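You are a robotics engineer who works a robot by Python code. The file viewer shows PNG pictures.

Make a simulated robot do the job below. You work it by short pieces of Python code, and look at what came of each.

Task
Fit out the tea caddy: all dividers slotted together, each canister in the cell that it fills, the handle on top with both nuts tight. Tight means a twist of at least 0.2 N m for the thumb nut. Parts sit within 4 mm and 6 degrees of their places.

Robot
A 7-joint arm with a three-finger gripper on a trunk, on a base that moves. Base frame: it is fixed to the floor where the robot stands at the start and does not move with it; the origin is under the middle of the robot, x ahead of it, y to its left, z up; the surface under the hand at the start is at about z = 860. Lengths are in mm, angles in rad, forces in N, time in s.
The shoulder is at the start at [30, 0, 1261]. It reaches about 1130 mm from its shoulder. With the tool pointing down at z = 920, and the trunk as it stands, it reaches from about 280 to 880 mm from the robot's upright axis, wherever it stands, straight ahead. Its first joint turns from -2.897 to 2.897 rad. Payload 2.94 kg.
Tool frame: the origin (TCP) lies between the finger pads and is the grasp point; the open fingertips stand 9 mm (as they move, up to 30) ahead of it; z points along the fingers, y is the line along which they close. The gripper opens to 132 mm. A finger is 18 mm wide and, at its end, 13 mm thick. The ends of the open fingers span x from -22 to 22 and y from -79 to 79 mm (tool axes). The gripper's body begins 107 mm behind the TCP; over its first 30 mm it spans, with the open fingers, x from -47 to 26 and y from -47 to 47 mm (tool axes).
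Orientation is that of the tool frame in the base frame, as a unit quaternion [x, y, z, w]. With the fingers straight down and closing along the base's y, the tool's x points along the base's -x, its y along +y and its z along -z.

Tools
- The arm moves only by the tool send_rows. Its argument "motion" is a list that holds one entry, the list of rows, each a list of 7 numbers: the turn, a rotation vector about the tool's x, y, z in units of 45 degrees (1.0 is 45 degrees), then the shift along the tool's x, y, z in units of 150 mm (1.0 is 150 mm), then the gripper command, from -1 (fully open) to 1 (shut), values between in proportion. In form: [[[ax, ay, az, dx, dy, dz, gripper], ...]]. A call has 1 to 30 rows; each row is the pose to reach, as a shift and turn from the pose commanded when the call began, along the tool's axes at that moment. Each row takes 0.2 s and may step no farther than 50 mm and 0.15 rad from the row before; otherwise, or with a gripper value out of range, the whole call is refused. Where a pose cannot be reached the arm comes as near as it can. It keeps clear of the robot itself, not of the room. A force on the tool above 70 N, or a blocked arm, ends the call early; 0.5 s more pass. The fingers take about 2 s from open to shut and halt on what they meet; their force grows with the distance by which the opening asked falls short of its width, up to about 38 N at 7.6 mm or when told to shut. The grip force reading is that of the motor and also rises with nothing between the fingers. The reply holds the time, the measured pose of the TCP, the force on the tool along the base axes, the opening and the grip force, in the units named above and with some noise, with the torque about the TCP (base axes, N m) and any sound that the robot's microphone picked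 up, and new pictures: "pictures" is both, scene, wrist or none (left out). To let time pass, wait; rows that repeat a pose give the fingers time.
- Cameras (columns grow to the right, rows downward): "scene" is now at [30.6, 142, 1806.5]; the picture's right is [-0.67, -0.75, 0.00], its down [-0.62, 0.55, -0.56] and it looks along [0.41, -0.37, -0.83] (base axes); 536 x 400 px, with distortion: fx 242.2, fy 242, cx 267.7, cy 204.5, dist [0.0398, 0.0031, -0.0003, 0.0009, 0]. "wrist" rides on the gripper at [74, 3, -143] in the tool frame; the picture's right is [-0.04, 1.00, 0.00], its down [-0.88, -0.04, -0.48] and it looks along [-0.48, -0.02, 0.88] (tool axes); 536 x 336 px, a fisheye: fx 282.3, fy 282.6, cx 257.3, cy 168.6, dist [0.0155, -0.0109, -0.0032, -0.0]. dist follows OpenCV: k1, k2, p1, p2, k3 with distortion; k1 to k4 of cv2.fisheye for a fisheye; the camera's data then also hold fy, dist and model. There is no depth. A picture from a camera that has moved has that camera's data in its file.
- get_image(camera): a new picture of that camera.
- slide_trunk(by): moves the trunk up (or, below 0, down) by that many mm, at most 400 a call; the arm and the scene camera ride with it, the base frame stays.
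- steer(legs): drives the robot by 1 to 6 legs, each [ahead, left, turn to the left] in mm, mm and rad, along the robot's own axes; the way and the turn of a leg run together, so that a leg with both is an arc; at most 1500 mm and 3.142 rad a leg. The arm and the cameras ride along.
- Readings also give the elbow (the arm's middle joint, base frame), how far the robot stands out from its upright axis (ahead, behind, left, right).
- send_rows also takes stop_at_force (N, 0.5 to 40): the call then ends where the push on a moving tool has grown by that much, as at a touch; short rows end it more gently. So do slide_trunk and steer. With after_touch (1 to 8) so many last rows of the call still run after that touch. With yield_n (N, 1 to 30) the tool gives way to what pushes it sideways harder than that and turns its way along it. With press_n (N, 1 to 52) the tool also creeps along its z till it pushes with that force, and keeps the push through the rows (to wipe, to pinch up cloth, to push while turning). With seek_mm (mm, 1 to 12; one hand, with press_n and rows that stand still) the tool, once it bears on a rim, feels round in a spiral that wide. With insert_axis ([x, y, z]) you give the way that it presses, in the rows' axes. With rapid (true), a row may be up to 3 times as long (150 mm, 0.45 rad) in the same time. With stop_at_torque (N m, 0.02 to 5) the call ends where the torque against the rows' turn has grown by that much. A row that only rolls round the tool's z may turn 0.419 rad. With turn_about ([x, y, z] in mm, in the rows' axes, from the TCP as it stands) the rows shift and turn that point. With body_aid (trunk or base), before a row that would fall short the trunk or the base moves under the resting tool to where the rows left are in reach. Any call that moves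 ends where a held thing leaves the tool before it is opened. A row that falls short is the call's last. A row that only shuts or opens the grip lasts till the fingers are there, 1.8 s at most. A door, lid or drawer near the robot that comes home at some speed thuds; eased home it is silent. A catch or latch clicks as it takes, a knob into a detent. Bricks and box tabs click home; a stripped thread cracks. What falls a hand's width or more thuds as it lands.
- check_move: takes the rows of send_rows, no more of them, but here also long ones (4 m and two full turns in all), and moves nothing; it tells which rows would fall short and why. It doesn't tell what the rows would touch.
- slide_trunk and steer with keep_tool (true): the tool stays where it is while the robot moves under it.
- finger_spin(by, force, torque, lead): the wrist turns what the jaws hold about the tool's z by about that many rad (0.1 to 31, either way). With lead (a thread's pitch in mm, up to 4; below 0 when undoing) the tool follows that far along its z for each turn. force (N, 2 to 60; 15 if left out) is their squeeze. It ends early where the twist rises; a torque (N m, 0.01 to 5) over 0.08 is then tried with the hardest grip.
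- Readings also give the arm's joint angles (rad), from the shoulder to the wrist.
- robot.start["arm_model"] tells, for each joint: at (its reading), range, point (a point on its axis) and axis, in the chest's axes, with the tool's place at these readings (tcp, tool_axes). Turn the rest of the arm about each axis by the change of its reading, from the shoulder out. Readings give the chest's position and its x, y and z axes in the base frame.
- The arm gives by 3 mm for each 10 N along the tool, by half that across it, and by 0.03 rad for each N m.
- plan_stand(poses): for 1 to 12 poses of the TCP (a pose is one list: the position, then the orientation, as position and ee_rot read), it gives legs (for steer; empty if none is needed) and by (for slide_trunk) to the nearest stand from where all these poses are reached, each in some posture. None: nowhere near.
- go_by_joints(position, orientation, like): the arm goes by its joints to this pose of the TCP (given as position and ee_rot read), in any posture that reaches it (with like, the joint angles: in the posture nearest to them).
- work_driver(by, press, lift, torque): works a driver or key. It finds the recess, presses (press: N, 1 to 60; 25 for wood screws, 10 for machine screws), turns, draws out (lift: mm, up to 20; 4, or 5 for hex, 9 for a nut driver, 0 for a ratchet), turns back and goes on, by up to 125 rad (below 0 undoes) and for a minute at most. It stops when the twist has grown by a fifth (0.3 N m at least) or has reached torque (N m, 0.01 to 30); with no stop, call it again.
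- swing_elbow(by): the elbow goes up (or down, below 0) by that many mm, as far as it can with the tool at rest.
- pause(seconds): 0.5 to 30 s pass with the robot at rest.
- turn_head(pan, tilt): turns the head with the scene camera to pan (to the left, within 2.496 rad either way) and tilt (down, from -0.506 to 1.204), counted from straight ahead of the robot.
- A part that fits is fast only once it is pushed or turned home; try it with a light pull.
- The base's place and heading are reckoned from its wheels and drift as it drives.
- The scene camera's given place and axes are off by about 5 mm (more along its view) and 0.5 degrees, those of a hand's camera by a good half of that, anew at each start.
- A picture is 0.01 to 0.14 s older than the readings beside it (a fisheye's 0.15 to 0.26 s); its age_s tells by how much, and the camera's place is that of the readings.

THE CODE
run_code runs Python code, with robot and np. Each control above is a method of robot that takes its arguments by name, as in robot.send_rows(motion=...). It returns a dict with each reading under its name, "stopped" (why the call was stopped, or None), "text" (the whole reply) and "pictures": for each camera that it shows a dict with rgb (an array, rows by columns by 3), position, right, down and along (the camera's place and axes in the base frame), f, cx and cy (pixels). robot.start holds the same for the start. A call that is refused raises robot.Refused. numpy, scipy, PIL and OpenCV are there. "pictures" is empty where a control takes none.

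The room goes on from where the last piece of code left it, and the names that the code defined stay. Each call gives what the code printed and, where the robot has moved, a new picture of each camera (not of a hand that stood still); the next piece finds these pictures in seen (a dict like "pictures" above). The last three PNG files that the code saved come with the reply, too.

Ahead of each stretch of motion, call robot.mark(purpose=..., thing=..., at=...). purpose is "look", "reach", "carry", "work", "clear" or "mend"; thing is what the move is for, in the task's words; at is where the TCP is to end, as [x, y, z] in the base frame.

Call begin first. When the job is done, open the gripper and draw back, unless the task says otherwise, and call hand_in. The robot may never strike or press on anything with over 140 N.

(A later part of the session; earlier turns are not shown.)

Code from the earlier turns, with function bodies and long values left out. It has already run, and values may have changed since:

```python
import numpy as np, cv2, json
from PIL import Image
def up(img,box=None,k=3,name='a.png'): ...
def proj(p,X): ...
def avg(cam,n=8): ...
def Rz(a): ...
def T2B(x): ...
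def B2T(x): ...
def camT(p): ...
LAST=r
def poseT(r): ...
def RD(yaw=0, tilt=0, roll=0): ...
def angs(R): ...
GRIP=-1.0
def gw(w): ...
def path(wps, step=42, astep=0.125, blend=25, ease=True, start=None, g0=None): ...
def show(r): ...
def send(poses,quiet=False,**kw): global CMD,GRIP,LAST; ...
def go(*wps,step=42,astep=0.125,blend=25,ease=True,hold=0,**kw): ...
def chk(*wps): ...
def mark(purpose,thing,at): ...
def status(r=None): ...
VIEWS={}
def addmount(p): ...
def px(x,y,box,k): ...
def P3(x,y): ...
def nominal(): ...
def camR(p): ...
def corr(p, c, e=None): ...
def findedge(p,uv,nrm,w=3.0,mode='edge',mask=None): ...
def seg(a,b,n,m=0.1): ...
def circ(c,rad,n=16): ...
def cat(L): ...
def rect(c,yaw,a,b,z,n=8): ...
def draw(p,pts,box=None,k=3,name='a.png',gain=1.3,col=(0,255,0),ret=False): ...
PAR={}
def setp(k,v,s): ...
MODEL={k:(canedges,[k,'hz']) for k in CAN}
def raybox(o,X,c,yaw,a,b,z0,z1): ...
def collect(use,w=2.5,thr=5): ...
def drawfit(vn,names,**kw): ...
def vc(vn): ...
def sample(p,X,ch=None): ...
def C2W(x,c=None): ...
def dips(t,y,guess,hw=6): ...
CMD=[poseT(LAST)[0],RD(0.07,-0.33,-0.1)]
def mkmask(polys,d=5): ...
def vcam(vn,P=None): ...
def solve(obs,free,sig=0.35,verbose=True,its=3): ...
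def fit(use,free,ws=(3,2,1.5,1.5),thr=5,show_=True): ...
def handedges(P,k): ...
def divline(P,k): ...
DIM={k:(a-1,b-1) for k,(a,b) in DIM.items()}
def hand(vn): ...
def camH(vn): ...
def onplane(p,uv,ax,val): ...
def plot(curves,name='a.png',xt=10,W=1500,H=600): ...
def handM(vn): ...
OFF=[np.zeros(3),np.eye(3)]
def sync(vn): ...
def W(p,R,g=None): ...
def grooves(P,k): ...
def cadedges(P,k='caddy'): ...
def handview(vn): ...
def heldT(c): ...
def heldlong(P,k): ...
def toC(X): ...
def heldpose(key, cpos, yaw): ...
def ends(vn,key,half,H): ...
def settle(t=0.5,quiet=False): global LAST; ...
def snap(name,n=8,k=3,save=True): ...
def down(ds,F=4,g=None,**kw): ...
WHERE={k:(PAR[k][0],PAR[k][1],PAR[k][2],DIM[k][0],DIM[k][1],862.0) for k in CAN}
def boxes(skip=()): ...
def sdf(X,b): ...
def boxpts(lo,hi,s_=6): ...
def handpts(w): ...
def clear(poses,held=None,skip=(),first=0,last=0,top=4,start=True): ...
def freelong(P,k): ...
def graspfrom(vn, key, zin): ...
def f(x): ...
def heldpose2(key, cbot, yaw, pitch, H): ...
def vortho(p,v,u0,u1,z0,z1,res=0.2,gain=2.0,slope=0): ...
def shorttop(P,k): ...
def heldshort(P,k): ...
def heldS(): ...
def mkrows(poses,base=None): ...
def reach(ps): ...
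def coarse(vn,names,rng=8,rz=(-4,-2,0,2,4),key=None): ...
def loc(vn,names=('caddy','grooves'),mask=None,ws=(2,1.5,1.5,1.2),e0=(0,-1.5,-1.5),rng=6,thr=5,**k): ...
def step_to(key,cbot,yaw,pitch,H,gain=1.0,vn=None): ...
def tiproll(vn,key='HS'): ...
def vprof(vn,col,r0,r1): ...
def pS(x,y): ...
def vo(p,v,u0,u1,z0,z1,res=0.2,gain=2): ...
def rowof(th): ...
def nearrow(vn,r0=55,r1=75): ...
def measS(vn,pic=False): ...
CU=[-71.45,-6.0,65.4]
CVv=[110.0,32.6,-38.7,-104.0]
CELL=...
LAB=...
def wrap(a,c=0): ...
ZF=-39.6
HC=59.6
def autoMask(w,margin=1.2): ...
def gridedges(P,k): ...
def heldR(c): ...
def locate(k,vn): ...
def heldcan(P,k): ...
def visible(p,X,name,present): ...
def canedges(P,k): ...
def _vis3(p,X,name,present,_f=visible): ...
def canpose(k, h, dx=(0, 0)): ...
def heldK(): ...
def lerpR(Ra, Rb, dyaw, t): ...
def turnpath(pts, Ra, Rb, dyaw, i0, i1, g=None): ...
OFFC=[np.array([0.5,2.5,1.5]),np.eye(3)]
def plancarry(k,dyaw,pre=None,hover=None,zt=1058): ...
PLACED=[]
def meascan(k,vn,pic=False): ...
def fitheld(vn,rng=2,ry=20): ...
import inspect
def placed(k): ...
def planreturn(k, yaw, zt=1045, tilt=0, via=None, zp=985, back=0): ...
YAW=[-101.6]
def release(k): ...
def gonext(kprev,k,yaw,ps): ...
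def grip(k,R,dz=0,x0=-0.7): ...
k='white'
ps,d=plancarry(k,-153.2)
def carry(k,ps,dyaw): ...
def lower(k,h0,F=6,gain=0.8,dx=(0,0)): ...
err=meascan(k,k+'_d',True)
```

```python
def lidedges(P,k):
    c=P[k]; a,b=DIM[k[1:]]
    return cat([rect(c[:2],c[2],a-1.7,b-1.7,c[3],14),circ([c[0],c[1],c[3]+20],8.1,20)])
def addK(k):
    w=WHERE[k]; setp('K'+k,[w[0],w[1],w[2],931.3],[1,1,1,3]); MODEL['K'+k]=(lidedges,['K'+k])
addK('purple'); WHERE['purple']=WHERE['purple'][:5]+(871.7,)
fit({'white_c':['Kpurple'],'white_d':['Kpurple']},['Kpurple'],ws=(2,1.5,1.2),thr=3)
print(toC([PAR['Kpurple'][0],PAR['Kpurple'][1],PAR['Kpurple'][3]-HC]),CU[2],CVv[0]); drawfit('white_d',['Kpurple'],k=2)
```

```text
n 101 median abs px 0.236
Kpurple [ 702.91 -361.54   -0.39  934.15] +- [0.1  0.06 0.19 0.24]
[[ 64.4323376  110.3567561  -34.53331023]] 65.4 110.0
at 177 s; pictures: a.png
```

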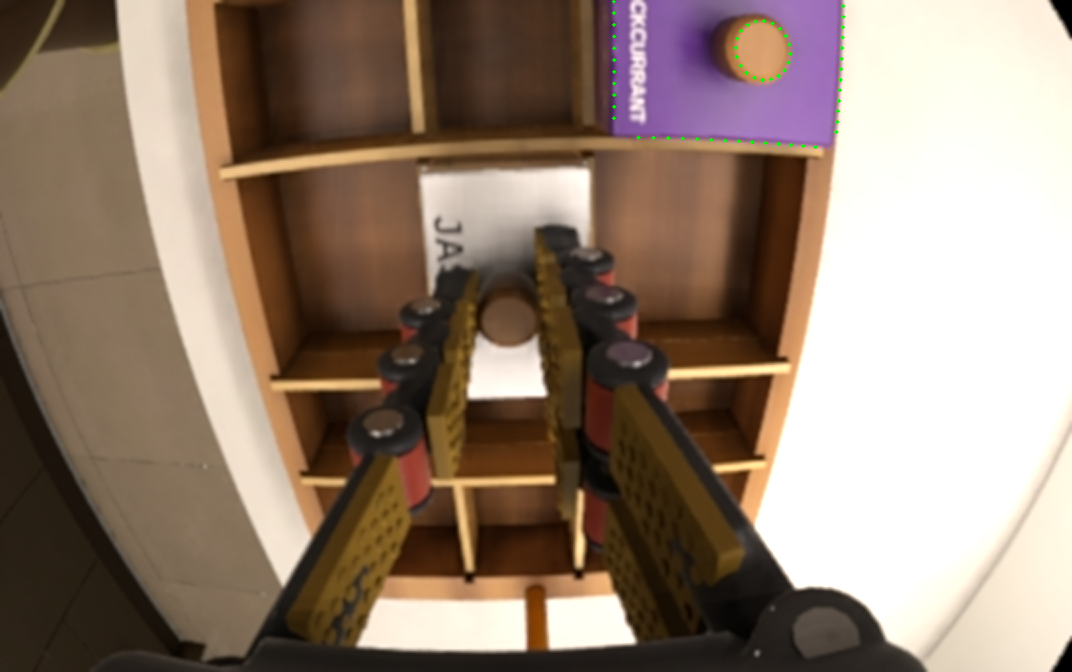

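```python
for n in ['HL','HS','FL','grid','grooves']:
    if n in PAR: print(n,PAR[n].round(2))
print(PAR['hz'],[ (n,MODEL[n][1]) for n in MODEL if n not in DIM])
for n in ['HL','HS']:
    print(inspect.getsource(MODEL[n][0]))
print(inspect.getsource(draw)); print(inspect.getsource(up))
p=vcam('white_d'); img=np.clip(VIEWS['white_d']['f32']*2.2,0,255).astype(np.uint8)
from PIL import ImageDraw
K=4; box=(100,0,420,160)
im=Image.fromarray(img).crop(box).resize(((box[2]-box[0])*K,(box[3]-box[1])*K),Image.BICUBIC); dr=ImageDraw.Draw(im)
for z,col in[(-35,(0,255,0)),(-39.6,(255,0,0))]:
    X=np.vstack([C2W([[-105.1,v,z] for v in np.arange(-10,140,8)]),C2W([[105.1,v,z] for v in np.arange(-10,75,8)])])
    for q in proj(p,X):
        x,y=(q[0]+.5-box[0])*K,(q[1]+.5-box[1])*K; dr.ellipse([x-1.5,y-1.5,x+1.5,y+1.5],fill=col)
im.save('a.png')
```

```text
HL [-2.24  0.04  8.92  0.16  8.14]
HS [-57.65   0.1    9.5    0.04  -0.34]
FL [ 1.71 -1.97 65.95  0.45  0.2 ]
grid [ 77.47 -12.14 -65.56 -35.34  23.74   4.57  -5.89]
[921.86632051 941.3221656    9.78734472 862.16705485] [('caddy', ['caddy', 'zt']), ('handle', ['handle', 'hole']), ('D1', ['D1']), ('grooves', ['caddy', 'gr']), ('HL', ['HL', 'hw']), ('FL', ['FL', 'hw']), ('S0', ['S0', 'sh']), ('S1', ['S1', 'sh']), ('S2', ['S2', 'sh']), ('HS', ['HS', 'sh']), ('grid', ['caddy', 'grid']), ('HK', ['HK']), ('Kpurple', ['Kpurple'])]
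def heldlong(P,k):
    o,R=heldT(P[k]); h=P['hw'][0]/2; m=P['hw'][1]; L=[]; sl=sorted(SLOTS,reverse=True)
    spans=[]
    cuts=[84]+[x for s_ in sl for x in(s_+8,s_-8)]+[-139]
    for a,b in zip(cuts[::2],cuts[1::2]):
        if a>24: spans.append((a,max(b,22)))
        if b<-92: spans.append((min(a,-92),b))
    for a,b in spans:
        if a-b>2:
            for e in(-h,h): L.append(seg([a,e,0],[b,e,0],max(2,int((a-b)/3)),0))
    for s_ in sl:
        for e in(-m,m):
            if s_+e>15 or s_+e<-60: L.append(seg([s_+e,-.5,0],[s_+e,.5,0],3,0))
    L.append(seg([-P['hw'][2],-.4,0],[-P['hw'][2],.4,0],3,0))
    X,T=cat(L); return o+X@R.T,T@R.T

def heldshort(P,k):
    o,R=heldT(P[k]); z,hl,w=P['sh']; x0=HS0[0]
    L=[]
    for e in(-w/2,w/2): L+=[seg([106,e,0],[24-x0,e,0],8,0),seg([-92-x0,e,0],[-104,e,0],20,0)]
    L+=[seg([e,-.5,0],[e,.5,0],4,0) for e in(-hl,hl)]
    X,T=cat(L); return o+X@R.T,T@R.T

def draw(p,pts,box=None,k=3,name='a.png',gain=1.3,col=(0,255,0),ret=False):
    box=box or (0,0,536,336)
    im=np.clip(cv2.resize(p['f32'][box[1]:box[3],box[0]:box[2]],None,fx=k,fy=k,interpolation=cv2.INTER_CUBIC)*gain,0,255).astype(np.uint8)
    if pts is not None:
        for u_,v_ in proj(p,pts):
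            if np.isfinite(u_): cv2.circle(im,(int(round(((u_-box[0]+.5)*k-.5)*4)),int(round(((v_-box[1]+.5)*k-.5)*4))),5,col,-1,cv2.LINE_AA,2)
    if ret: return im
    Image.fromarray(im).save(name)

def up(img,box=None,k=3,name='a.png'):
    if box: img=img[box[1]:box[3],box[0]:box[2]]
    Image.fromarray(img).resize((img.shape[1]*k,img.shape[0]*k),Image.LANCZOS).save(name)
at 177 s; pictures: a.png
```

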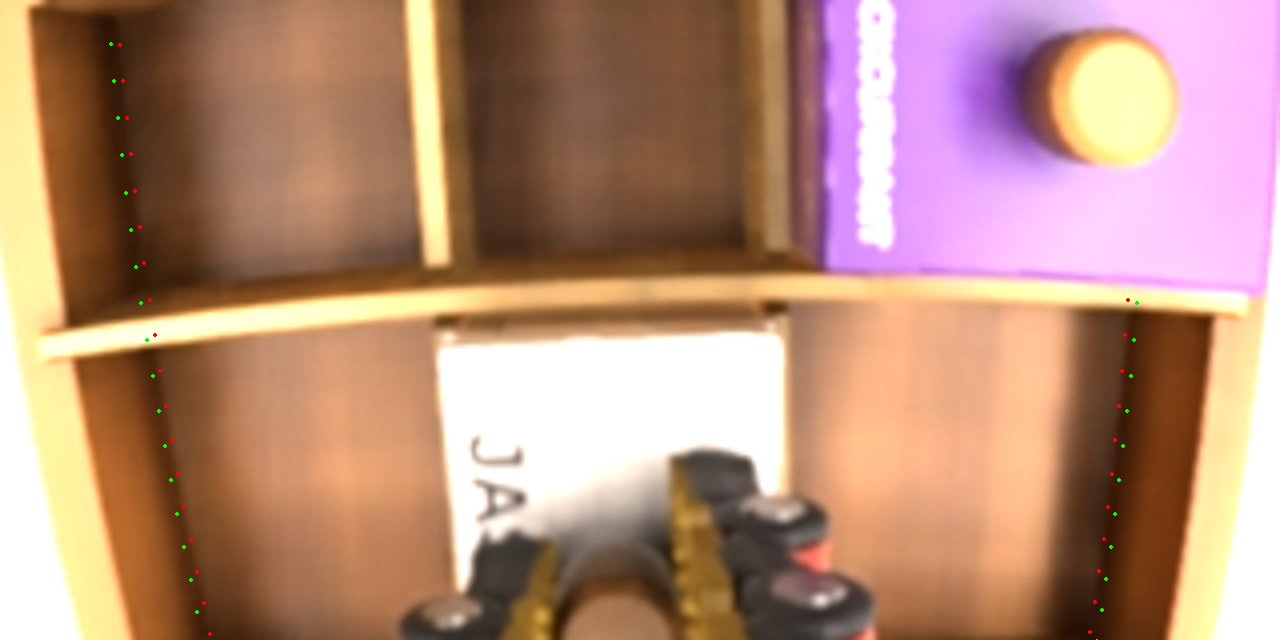

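```python
ZF=-36.0
def placed(k):
    r_,c_=CELL[k]; c=C2W([CU[r_],CVv[c_],0])[0]; a,b=DIM[k]
    WHERE[k]=(c[0],c[1],wrap(180-LAB[k])+PAR['caddy'][2],a,b,874.0)
    if k not in PLACED: PLACED.append(k)
placed('purple'); placed('white'); YAW[0]=-89.8
ps=planreturn('pink',-5); reach(ps)
```

```text
rows 16 closest: [((16.5, 15), ('hand', 'pink knob')), ((34.8, 15), ('hand', 'pink')), ((39.7, 5), ('hand', 'post L'))]
rows 15 closest: [((16.5, 14), ('hand', 'pink knob')), ((25.4, 3), ('hand', 'post L')), ((34.8, 14), ('hand', 'pink'))]
rows 15 closest: [((8.4, 5), ('hand', 'post L')), ((16.5, 14), ('hand', 'pink knob')), ((34.8, 14), ('hand', 'pink'))]
rows 15 closest: [((2.0, 5), ('hand', 'post L')), ((16.5, 14), ('hand', 'pink knob')), ((34.8, 14), ('hand', 'pink'))]
chosen 548 rows 15 clear 16.5
every row is in reach
at 177 s; pictures: scene, wrist
```

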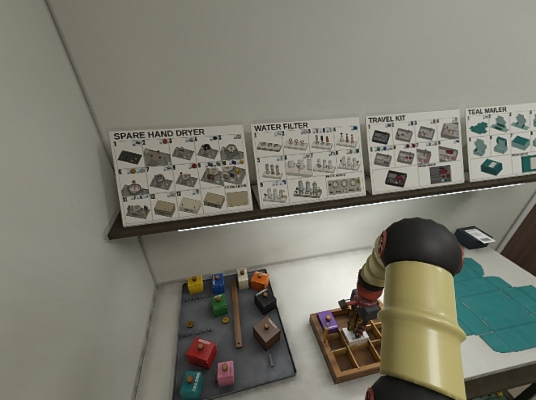

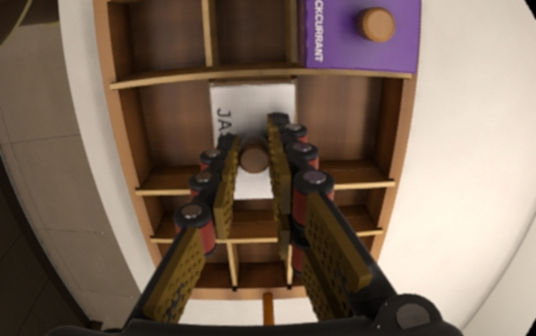

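```python
gonext('white','pink',-5,ps)
```

```text
t 181.5 pos [624.9  52.2 984.4] ang [-4.89  0.03 -0.23] F [ 0.1 -0.9 -0.1] M [0.01 0.   0.02] w 38.1 gf 0.0 stop None
   > joints allow a turn about the tool's z of: [2.443, -3.491]
n 180 median abs px 0.298
e_pink_a [-2.36  1.91 -3.03 -4.31 -7.56 -3.39] +- [0.25 0.2  0.22 0.65 1.14 0.5 ]
pink [624.    52.07  -6.07] moved in fit [-0.16 -0.14 -0.92]
hand [623.61  53.4  981.97] [-5.09  0.49 -0.43] cmd-hand [ 1.05 -1.19  4.53] [0.48 0.45 0.09]
at 182 s; pictures: scene, wrist, a.png
```

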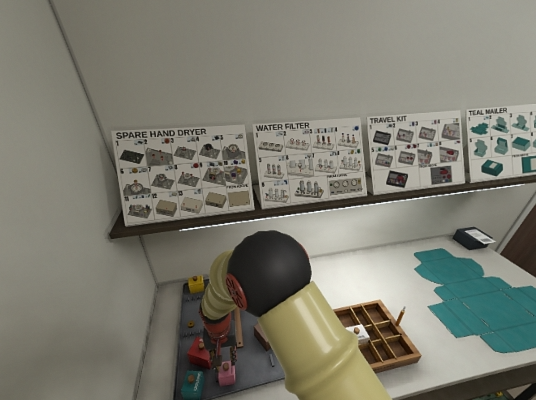

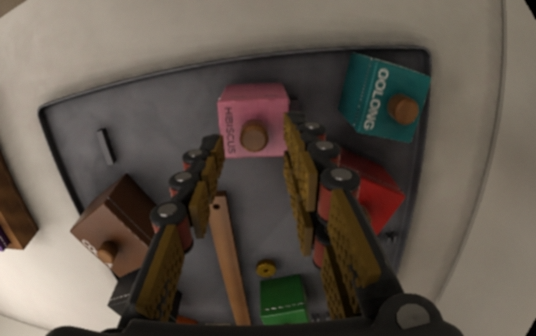

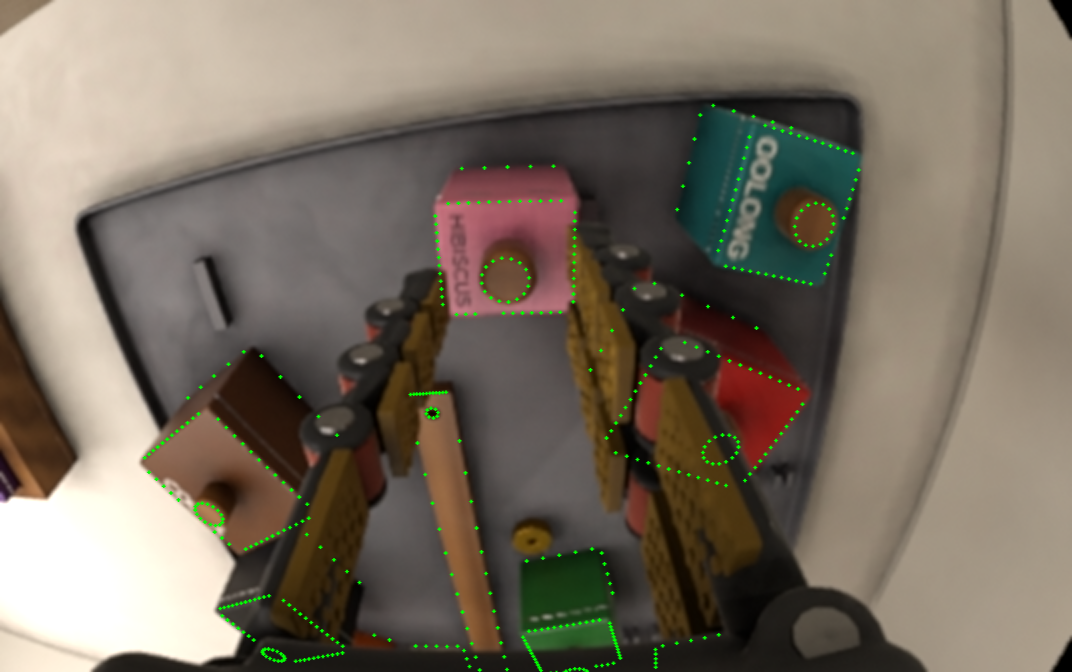

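```python
k='pink'; grip(k,RD(-5.3),dz=0.5); drawfit('H'+k+'_b',['HK'],k=2)
dy=wrap(180-LAB[k]-PAR[k][2]); print(dy)
ps,d=plancarry(k,dy); reach(ps)
```

```text
t 184.9 pos [622.9  51.  956.2] ang [-4.89 -0.36  0.06] F [ 0.  -0.2  0.6] M [-0.02 -0.05  0.03] w 19.2 gf 36.8 stop None
   > mean force: [-0.08, 0.16, 0.02]
   > joints allow a turn about the tool's z of: [2.443, -3.491]
n 40 median abs px 0.34
HK [-1.13  0.46 30.89 -2.03  0.22  0.53] +- [0.22 0.13 0.57 0.57 0.24 0.19]
-83.92623906947705
rows 18 closest: [((7.8, 17), ('held', 'white')), ((9.2, 15), ('held', 'white knob')), ((22.7, 17), ('held', 'P1')), ((23.7, 17), ('held', 'P2')), ((33.7, 17), ('held', 'D1'))]
every row is in reach
at 185 s; pictures: scene, wrist, a.png
```

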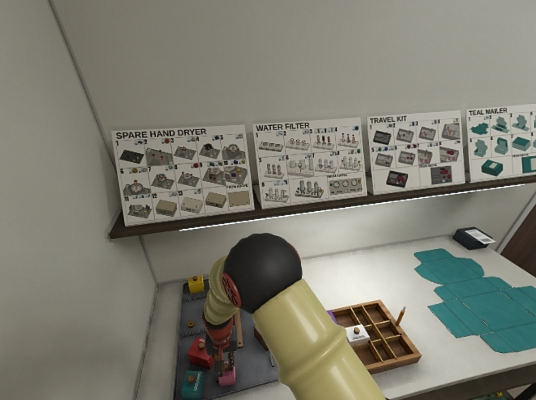

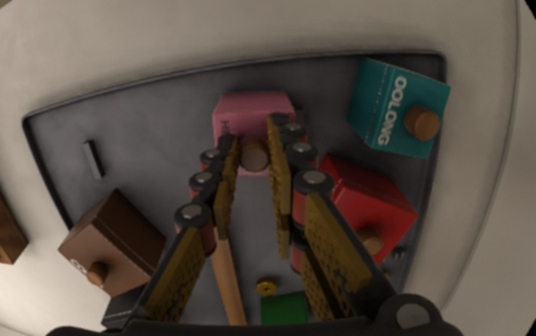

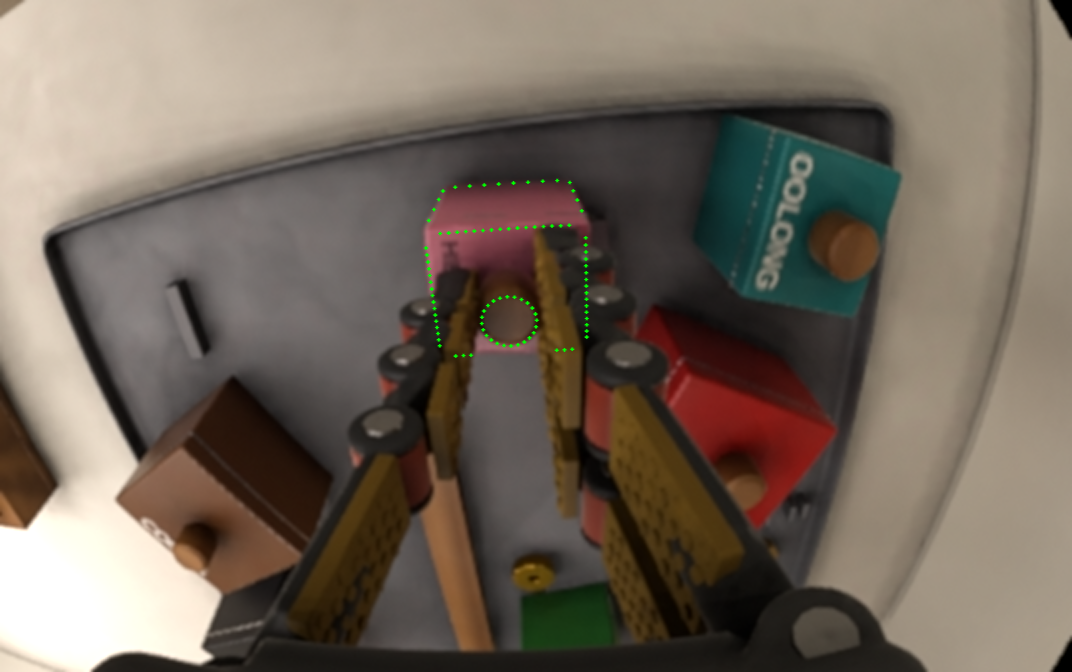

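```python
ps,d=plancarry(k,dy,hover=32,zt=1068)
if d>9 and reach(ps): err=carry(k,ps,dy)
```

```text
rows 18 closest: [((9.9, 17), ('held', 'white')), ((19.0, 15), ('held', 'white knob')), ((26.7, 17), ('held', 'P1')), ((27.7, 17), ('held', 'P2')), ((37.7, 17), ('held', 'D1'))]
every row is in reach
t 189.6 pos [ 632.8 -506.9 1032.7] ang [-90.72   0.7    0.32] F [ 0.3 -0.1 -1. ] M [ 0.   -0.02  0.  ] w 19.2 gf 37.7 stop None
   > joints allow a turn about the tool's z of: [2.094, -3.84]
n 44 median abs px 0.279
HK [-0.65  0.42 30.65  0.2   0.16  0.33] +- [0.12 0.12 0.27 0.45 0.23 0.14]
n 165 median abs px 0.099
e_pink_c [-0.69 -1.67 -0.33 -1.49 -4.43 -1.41] +- [0.98 0.4  0.17 1.47 3.13 0.72]
pink off cell du,dv [1.27 0.12] bottom over rim 32.9 yaw,tilts [-1.84  0.44  0.43]
hand [ 632.76 -508.99 1032.26] [-90.81   0.78   0.58] cmd-hand [-0.17  2.25  0.8 ] [ 0.26  0.36 -0.4 ]
HK [-0.65  0.42 30.65  0.2   0.16  0.33]
at 190 s; pictures: scene, wrist, w.png
```

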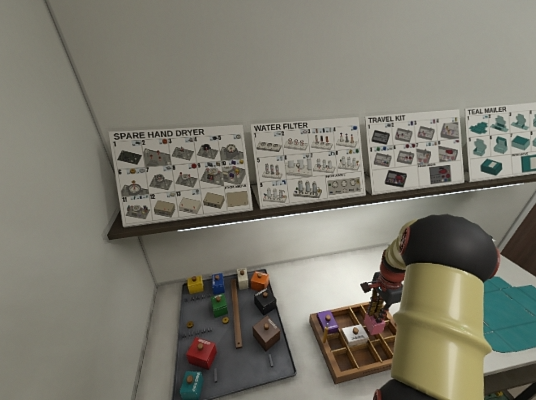

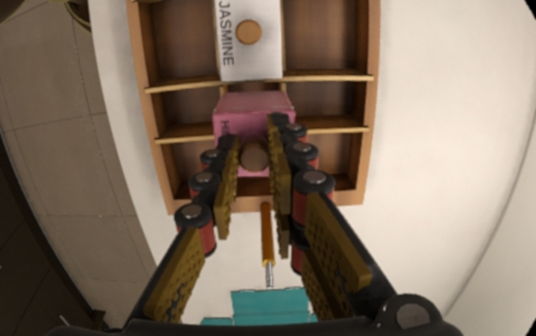

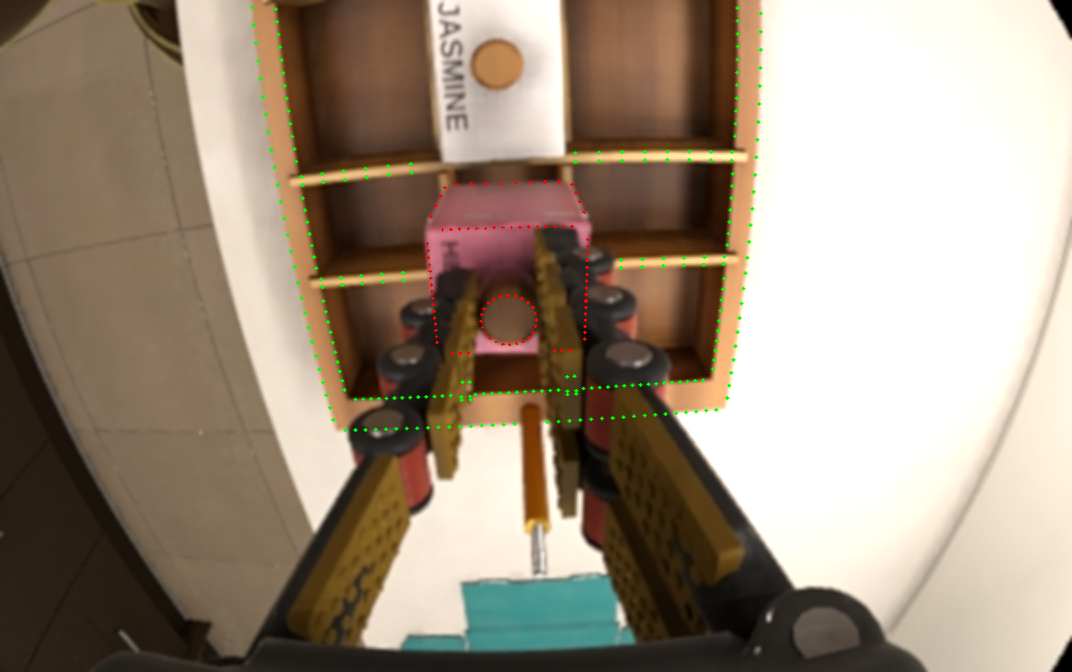

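```python
def lower(k,h0,F=6,gain=0.85,dx=(0,0)):
    p0,R0_=CMD[0].copy(),CMD[1].copy(); zr=poseT(LAST)[0][2]
    tp,tR,_=W(*canpose(k,h0,dx)); 
    pxy=p0[:2]+gain*(tp[:2]-p0[:2])
    hs=[h for h in(22,13,6,0,-10,-20,-29,-34,-37,-39.5) if h<h0-3]
    ps=[(np.array([pxy[0],pxy[1],p0[2]+h-h0]),tR,GRIP) for h in hs]
    r=send(ps,stop_at_force=F); z=poseT(r)[0][2]; hb=h0+z-zr
    print('bottom now about %.1f over rim (floor %.1f)'%(hb,ZF)); return hb
hb=lower(k,err[2])
if hb<-32:
    placed(k); YAW[0]=angs(CMD[1])[0]; ps=planreturn('teal',-16.3); reach(ps)
```

```text
t 193.8 pos [ 632.3 -507.6  963.9] ang [-89.41   0.32   0.03] F [-0.4 -0.6  0.6] M [-0.03 -0.02  0.  ] w 19.2 gf 36.8 stop stopped in row 10: the force on the tool changed by as much as was asked; the commanded pose now lies on the row's line, as far along as the tool got
   > joints allow a turn about the tool's z of: [2.094, -3.84]
   > stopped in row 10: the force on the tool changed by as much as was asked; the commanded pose now lies on the row's line, as far along as the tool got
bottom now about -35.7 over rim (floor -36.0)
rows 20 closest: [((16.7, 19), ('hand', 'teal knob')), ((34.9, 19), ('hand', 'teal')), ((42.5, 7), ('hand', 'post L'))]
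rows 19 closest: [((16.7, 18), ('hand', 'teal knob')), ((34.9, 18), ('hand', 'teal')), ((35.1, 6), ('hand', 'post L'))]
rows 19 closest: [((8.8, 6), ('hand', 'post L')), ((16.7, 18), ('hand', 'teal knob')), ((34.9, 18), ('hand', 'teal'))]
rows 19 closest: [((2.2, 6), ('hand', 'post L')), ((16.7, 18), ('hand', 'teal knob')), ((34.9, 18), ('hand', 'teal'))]
chosen 548 rows 19 clear 16.7
every row is in reach
at 194 s; pictures: scene, wrist
```

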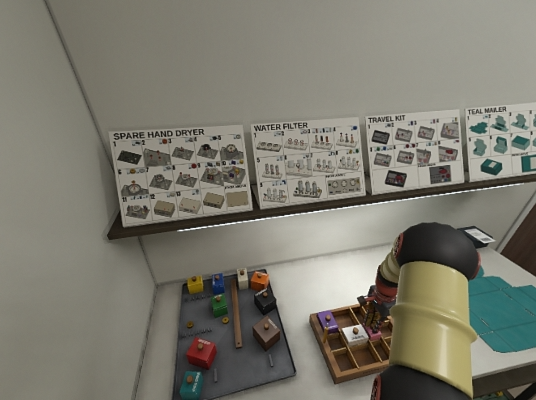

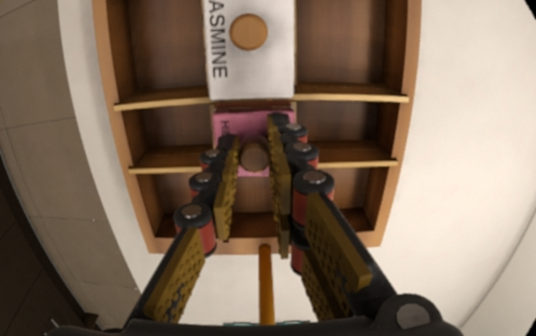

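```python
gonext('pink','teal',-16.3,ps); status()
```

```text
t 199.4 pos [612.  164.5 987.5] ang [-16.    -0.14   0.08] F [ 0.2 -0.5 -0.4] M [-0.02 -0.    0.02] w 37.8 gf 0.1 stop None
   > joints allow a turn about the tool's z of: [2.094, -3.84]
n 159 median abs px 0.237
e_teal_a [-2.15  2.18 -2.77 -0.55 -8.93 -0.15] +- [0.28 0.18 0.41 0.76 1.41 0.58]
teal [614.9  163.73 -15.94] moved in fit [0.08 0.02 0.31]
hand [611.12 166.75 985.36] [-16.01   0.36   0.19] cmd-hand [ 4.2  -3.05  1.14] [-0.09  0.4  -0.3 ]
q [-0.407, 0.255, 0.653, 1.656, 0.005, 0.572, 0.901] elbow [ 397.    6. 1584.] trunk [-325.0, 215.0] base [123.1, -181.7, 0.006]
at 200 s; pictures: scene, wrist, a.png
```

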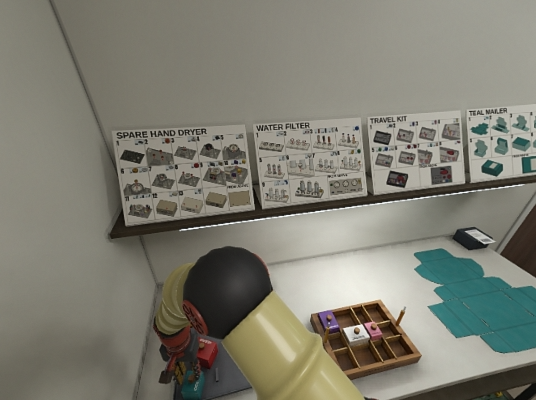

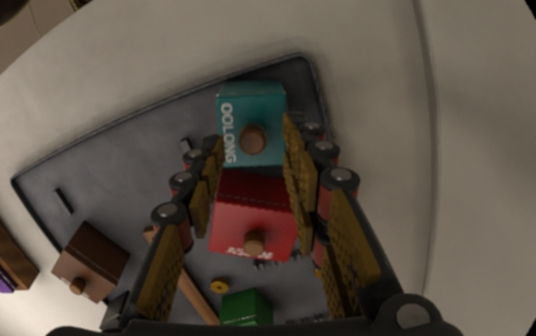

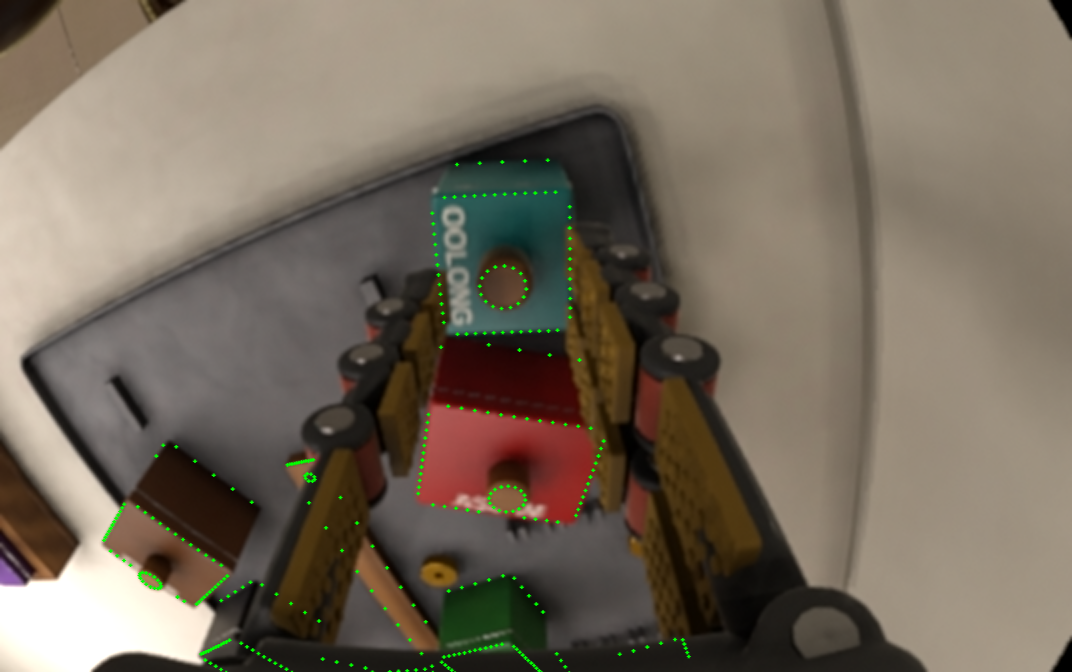

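```python
k='teal'; grip(k,RD(-16),dz=0.5); drawfit('H'+k+'_b',['HK'],k=2)
dy=wrap(180-LAB[k]-PAR[k][2]); print(dy)
ps,d=plancarry(k,dy,hover=32,zt=1068); reach(ps)
print(np.array([p[0] for p in ps]).round())
```

```text
t 203.1 pos [615.4 161.3 957.2] ang [-15.89  -0.5   -0.36] F [ 0.5 -0.5 -0.1] M [0.01 0.   0.  ] w 19.1 gf 37.3 stop None
   > mean force: [-0.23, 0.18, 0.2]
   > joints allow a turn about the tool's z of: [2.094, -3.84]
n 52 median abs px 0.273
HK [ 0.5   0.14 31.58  0.42 -0.21  0.36] +- [0.16 0.12 0.39 0.39 0.24 0.14]
-74.05723178425194
rows 18 closest: [((5.6, 15), ('held', 'post L')), ((10.0, 17), ('held', 'purple')), ((10.0, 17), ('held', 'white')), ((14.7, 16), ('hand', 'post L')), ((26.7, 17), ('held', 'P0'))]
every row is in reach
[[ 618.  160.  979.]
 [ 618.  160. 1022.]
 [ 615.  143. 1048.]
 [ 609.  100. 1050.]
 [ 602.   57. 1053.]
 [ 595.   15. 1055.]
 [ 588.  -28. 1057.]
 [ 581.  -70. 1059.]
 [ 575. -113. 1061.]
 [ 568. -156. 1063.]
 [ 561. -198. 1065.]
 [ 554. -241. 1067.]
 [ 548. -283. 1069.]
 [ 548. -327. 1069.]
 [ 572. -349. 1068.]
 [ 615. -357. 1066.]
 [ 633. -360. 1049.]
 [ 633. -360. 1034.]]
at 203 s; pictures: scene, wrist, a.png
```

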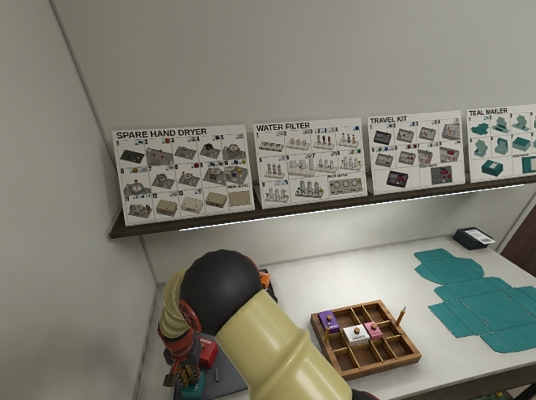

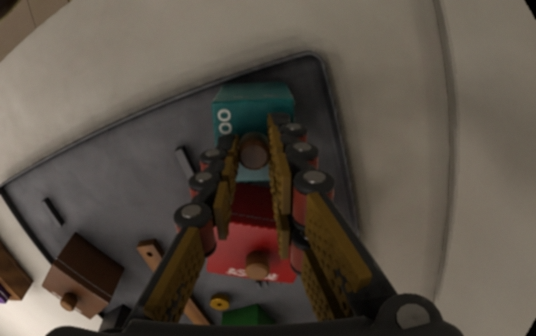

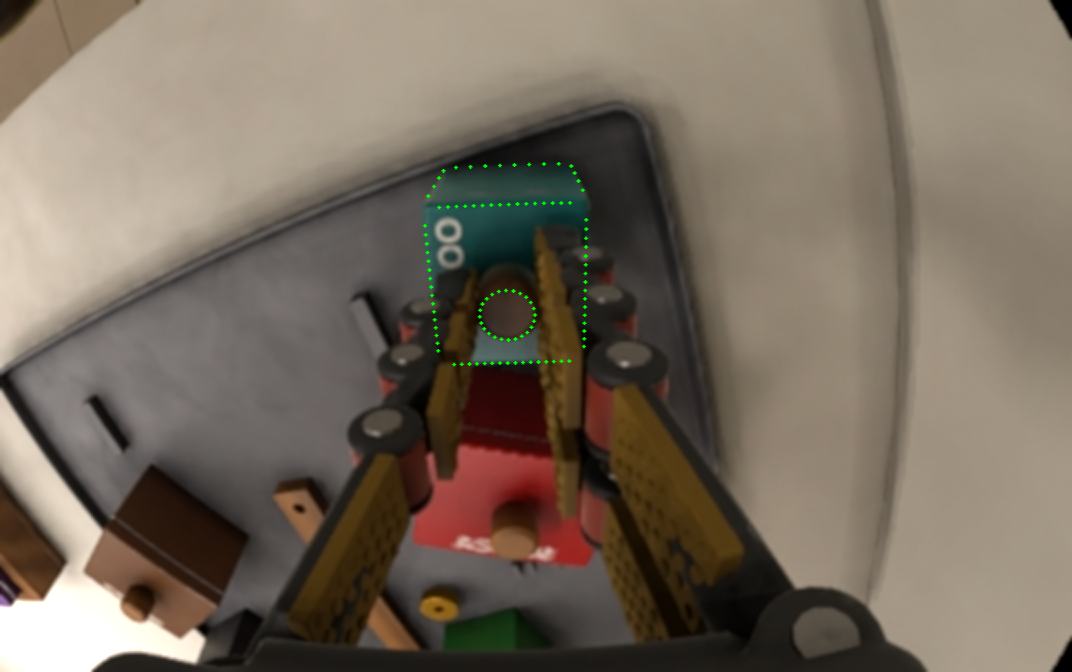

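```python
def plancarry2(k,dyaw,pre,mid,hover=32,i0=None,i1=None,dx=(0,0),last=26,step=44):
    # pre: offsets from here; mid: points in the table frame; then down to the hover pose
    pc=CMD[0].copy(); Ra=CMD[1].copy(); OFF[0]=OFFC[0].copy(); OFF[1]=OFFC[1].copy()
    tp,tR=canpose(k,hover,dx); tp,tR,_=W(tp,tR)
    pts=[pc+np.array(q) for q in pre]+[np.array(m,float) for m in mid]+[tp+[0,0,last],tp]
    i0=len(pre)-1 if i0 is None else i0; i1=len(pts)-2 if i1 is None else i1
    ps=path(turnpath(pts,Ra,tR,dyaw,i0,i1),step=step,astep=0.135,blend=18)
    d=clear(ps,heldK(),first=1,top=6); return ps,d
ps,d=plancarry2(k,dy,[[0,0,45],[0,0,92]],[[556,-270,1066],[560,-372,1068],[610,-380,1068]],i1=3,dx=(0,-3),last=22); reach(ps)
print(np.array([p[0] for p in ps]).round()[-8:]); clear(ps[:-2],heldK(),first=1)
```

```text
rows 18 closest: [((8.0, 17), ('held', 'white')), ((10.0, 17), ('held', 'purple')), ((12.8, 17), ('held', 'post L')), ((19.1, 17), ('hand', 'post L')), ((26.7, 17), ('held', 'P0')), ((29.2, 1), ('held', 'red'))]
every row is in reach
[[ 565. -207. 1063.]
 [ 559. -250. 1065.]
 [ 557. -294. 1066.]
 [ 559. -338. 1067.]
 [ 571. -372. 1068.]
 [ 611. -376. 1065.]
 [ 632. -364. 1048.]
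 [ 633. -363. 1034.]]
rows 16 closest: [((25.8, 15), ('held', 'post L')), ((29.2, 1), ('held', 'red')), ((29.3, 15), ('held', 'white knob')), ((34.1, 15), ('hand', 'post L'))]
at 203 s; pictures: scene, wrist
```

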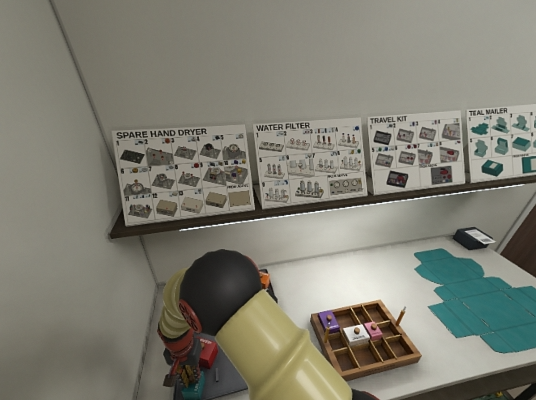

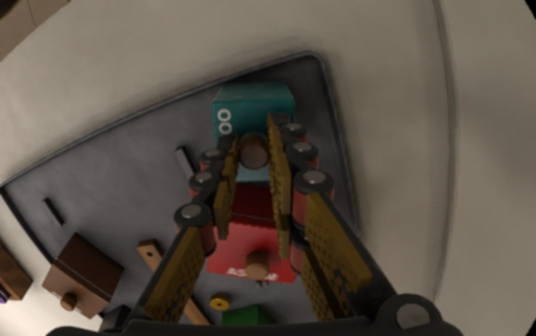

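```python
OFFsave=None
ps,d=plancarry2(k,dy,[[0,0,45],[0,0,92]],[[556,-270,1066],[560,-372,1068],[610,-380,1068]],i1=3,dx=(0,-1),last=22)
err=carry(k,ps,dy)
```

```text
rows 18 closest: [((9.3, 17), ('held', 'white')), ((10.0, 17), ('held', 'purple')), ((10.8, 17), ('held', 'post L')), ((17.1, 17), ('hand', 'post L')), ((26.7, 17), ('held', 'P0')), ((29.2, 1), ('held', 'red'))]
t 207.7 pos [ 631.4 -361.6 1035.4] ang [-89.09   0.27  -0.22] F [ 0.6 -0.1 -1.4] M [ 0.01 -0.02 -0.01] w 19.1 gf 37.7 stop None
   > joints allow a turn about the tool's z of: [1.745, -4.014]
n 56 median abs px 0.265
HK [ 0.67  0.37 31.47 -0.44 -0.34  0.25] +- [0.1  0.11 0.24 0.32 0.23 0.14]
n 131 median abs px 0.101
e_teal_c [ 0.73 -0.87  0.4  -0.15 -3.61 -2.73] +- [0.85 0.3  0.27 1.06 2.74 0.91]
teal off cell du,dv [0.72 0.03] bottom over rim 35.5 yaw,tilts [1.19 0.03 0.32]
hand [ 632.5  -362.44 1035.7 ] [-89.25   0.28  -0.01] cmd-hand [ 0.45  1.68 -1.93] [-0.08  0.19 -0.33]
HK [ 0.67  0.37 31.47 -0.44 -0.34  0.25]
at 208 s; pictures: scene, wrist, w.png
```

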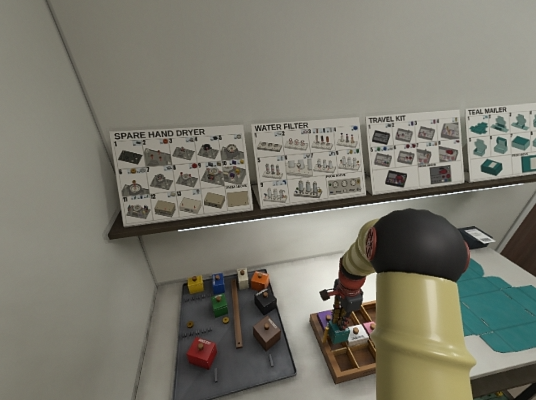

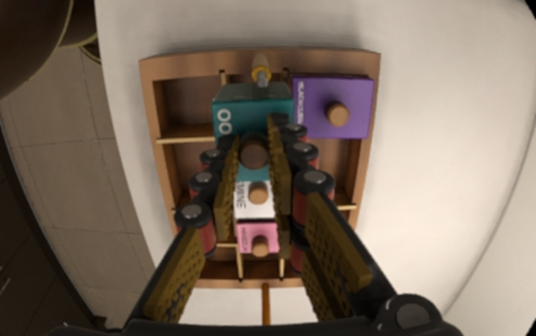

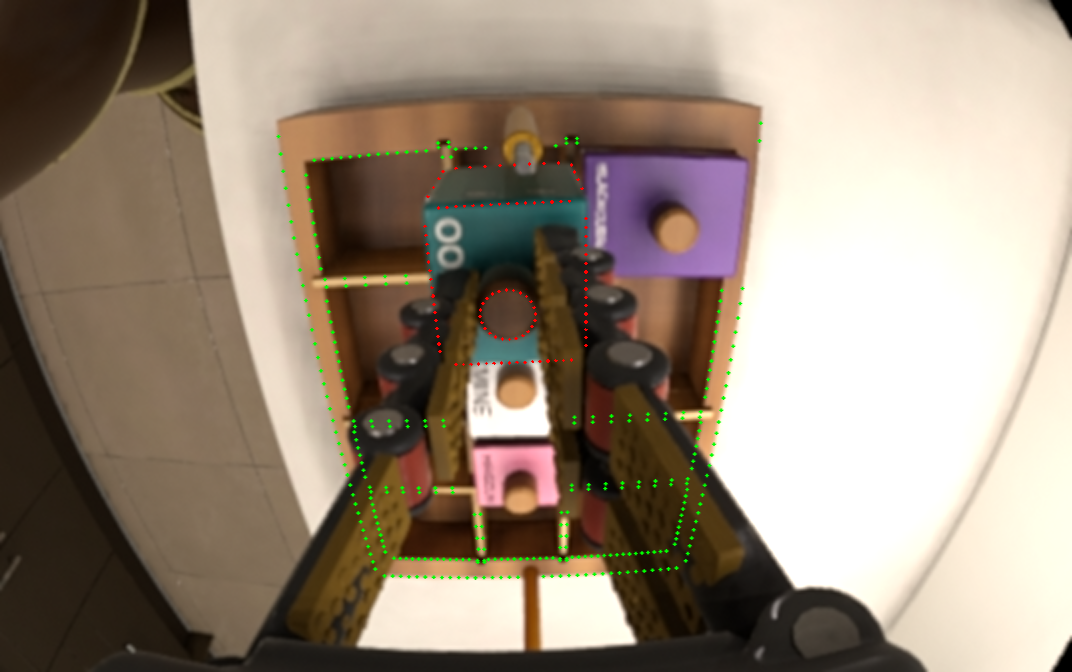

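```python
hb=lower(k,err[2])
def planreturn2(k,yaw,pre,mid,tilt=0,zp=985,i0=0,i1=None,app=(0,-25,34),off=(0,0,0),step=45):
    pc=CMD[0].copy(); Ra=CMD[1].copy(); Rb=RD(yaw,tilt); tp=np.array([PAR[k][0],PAR[k][1],zp])+[0.5,0,1.5]+np.array(off)
    pts=[pc+np.array(q) for q in pre]+[np.array(m,float) for m in mid]+[tp+np.array(app),tp]
    wp=turnpath(pts,Ra,Rb,yaw-YAW[0],i0,len(pts)-1 if i1 is None else i1); wp=[(p,R,gw(32 if i<=i0 else 38)) for i,(p,R,g) in enumerate(wp)]
    ps=path(wp,step=step,astep=0.138,blend=18,g0=gw(32)); clear(ps,first=1,top=5); return ps
if hb<-32:
    placed(k); YAW[0]=angs(CMD[1])[0]; ps=planreturn2('brown',26.3,[[0,0,30],[25,-3,62]],[[715,-345,1035]],i0=1); reach(ps); print(np.array([p[0] for p in ps]).round())
```

```text
t 212.1 pos [ 632.2 -360.2  965.4] ang [-90.4    0.04  -0.32] F [ 0.9 -0.6 -0.8] M [-0.02 -0.   -0.04] w 19.1 gf 38.0 stop stopped in row 10: the force on the tool changed by as much as was asked; the commanded pose now lies on the row's line, as far along as the tool got
   > joints allow a turn about the tool's z of: [1.745, -4.014]
   > stopped in row 10: the force on the tool changed by as much as was asked; the commanded pose now lies on the row's line, as far along as the tool got
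bottom now about -34.4 over rim (floor -36.0)
rows 18 closest: [((19.1, 1), ('hand', 'teal knob')), ((19.3, 17), ('hand', 'brown knob')), ((20.7, 1), ('hand', 'post L')), ((31.3, 1), ('hand', 'purple knob')), ((37.6, 17), ('hand', 'brown'))]
every row is in reach
[[ 634. -360.  989.]
 [ 655. -362. 1023.]
 [ 675. -357. 1030.]
 [ 695. -351. 1032.]
 [ 712. -344. 1035.]
 [ 716. -326. 1034.]
 [ 718. -306. 1032.]
 [ 719. -285. 1031.]
 [ 721. -265. 1029.]
 [ 722. -245. 1028.]
 [ 723. -224. 1026.]
 [ 725. -204. 1025.]
 [ 726. -184. 1024.]
 [ 728. -164. 1022.]
 [ 729. -144. 1019.]
 [ 729. -131. 1005.]
 [ 729. -121.  992.]
 [ 729. -117.  986.]]
at 212 s; pictures: scene, wrist
```

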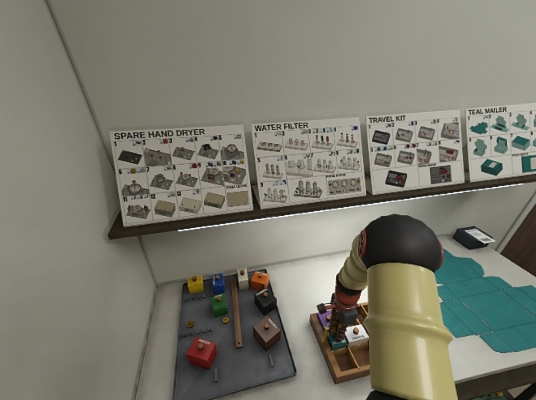

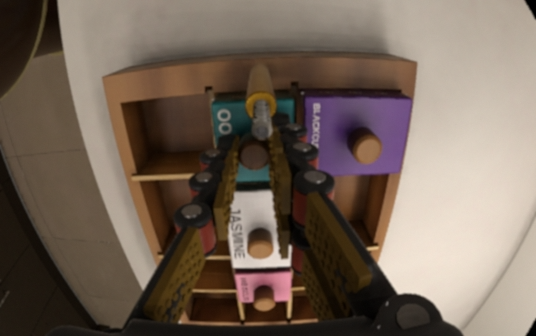

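```python
gonext('teal','brown',26.3,ps)
```

```text
t 217.7 pos [ 729.6 -116.4  983.1] ang [26.36 -0.47 -0.06] F [ 0.3 -0.  -0.6] M [0.02 0.01 0.  ] w 37.8 gf 0.1 stop None
   > joints allow a turn about the tool's z of: [3.316, -2.618]
n 158 median abs px 0.235
e_brown_a [ 0.44 -2.82 -0.59  3.09  2.08  0.25] +- [0.23 0.24 0.14 0.7  0.9  0.55]
brown [ 728.79 -116.8    26.57] moved in fit [0.07 0.02 0.27]
hand [ 729.76 -118.87  982.36] [26.26 -0.5   0.15] cmd-hand [-0.54  2.05  4.14] [ 0.08 -0.51  0.04]
at 218 s; pictures: scene, wrist, a.png
```

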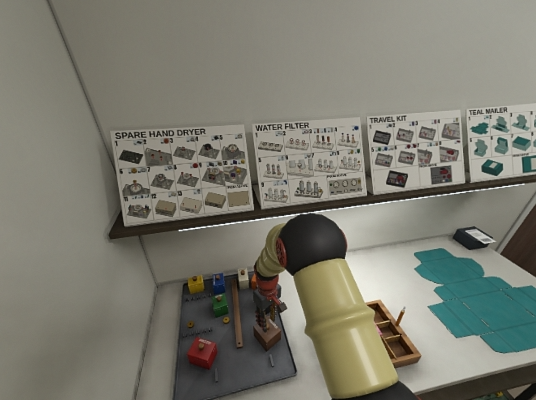

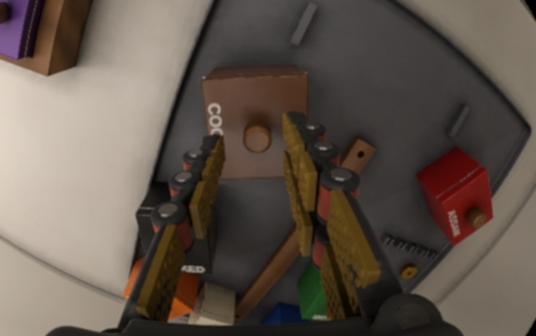

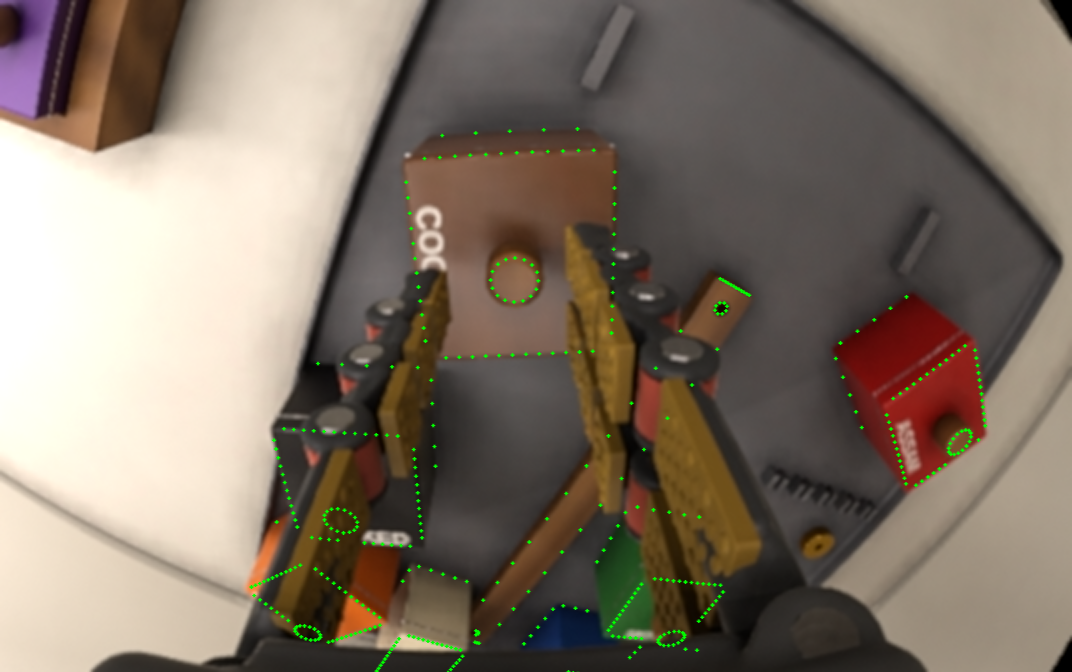

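```python
k='brown'; grip(k,RD(26.4),dz=0.5); drawfit('H'+k+'_b',['HK'],k=2)
dy=wrap(180-LAB[k]-PAR[k][2]); print(dy)
ps,d=plancarry2(k,dy,[[0,0,45],[0,-8,88]],[[735,-230,1064],[733,-340,1068]]); reach(ps)
print(np.array([p[0] for p in ps]).round())
```

```text
t 220.0 pos [ 726.5 -115.7  954.4] ang [26.36 -0.    0.  ] F [ 0.  -0.1 -0.1] M [0.   0.07 0.04] w 19.2 gf 32.2 stop None
   > mean force: [-0.05, 0.56, 1.14]
   > joints allow a turn about the tool's z of: [3.316, -2.443]
n 55 median abs px 0.228
HK [-2.01  0.42 32.92 -0.67  0.15  0.2 ] +- [0.1  0.1  0.26 0.2  0.25 0.14]
-116.56520526434338
rows 20 closest: [((10.0, 19), ('held', 'purple')), ((10.0, 19), ('held', 'white')), ((12.4, 19), ('held', 'pink')), ((12.4, 19), ('held', 'teal')), ((14.7, 17), ('held', 'purple knob')), ((23.9, 19), ('held', 'white knob'))]
every row is in reach
[[ 728. -115.  981.]
 [ 728. -119. 1023.]
 [ 728. -132. 1048.]
 [ 730. -151. 1051.]
 [ 731. -171. 1054.]
 [ 732. -191. 1058.]
 [ 734. -210. 1061.]
 [ 735. -230. 1064.]
 [ 735. -250. 1065.]
 [ 734. -270. 1065.]
 [ 734. -289. 1066.]
 [ 734. -309. 1067.]
 [ 733. -329. 1068.]
 [ 730. -349. 1067.]
 [ 725. -368. 1066.]
 [ 719. -387. 1065.]
 [ 713. -406. 1063.]
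 [ 707. -425. 1062.]
 [ 704. -434. 1049.]
 [ 704. -435. 1035.]]
at 220 s; pictures: scene, wrist, a.png
```

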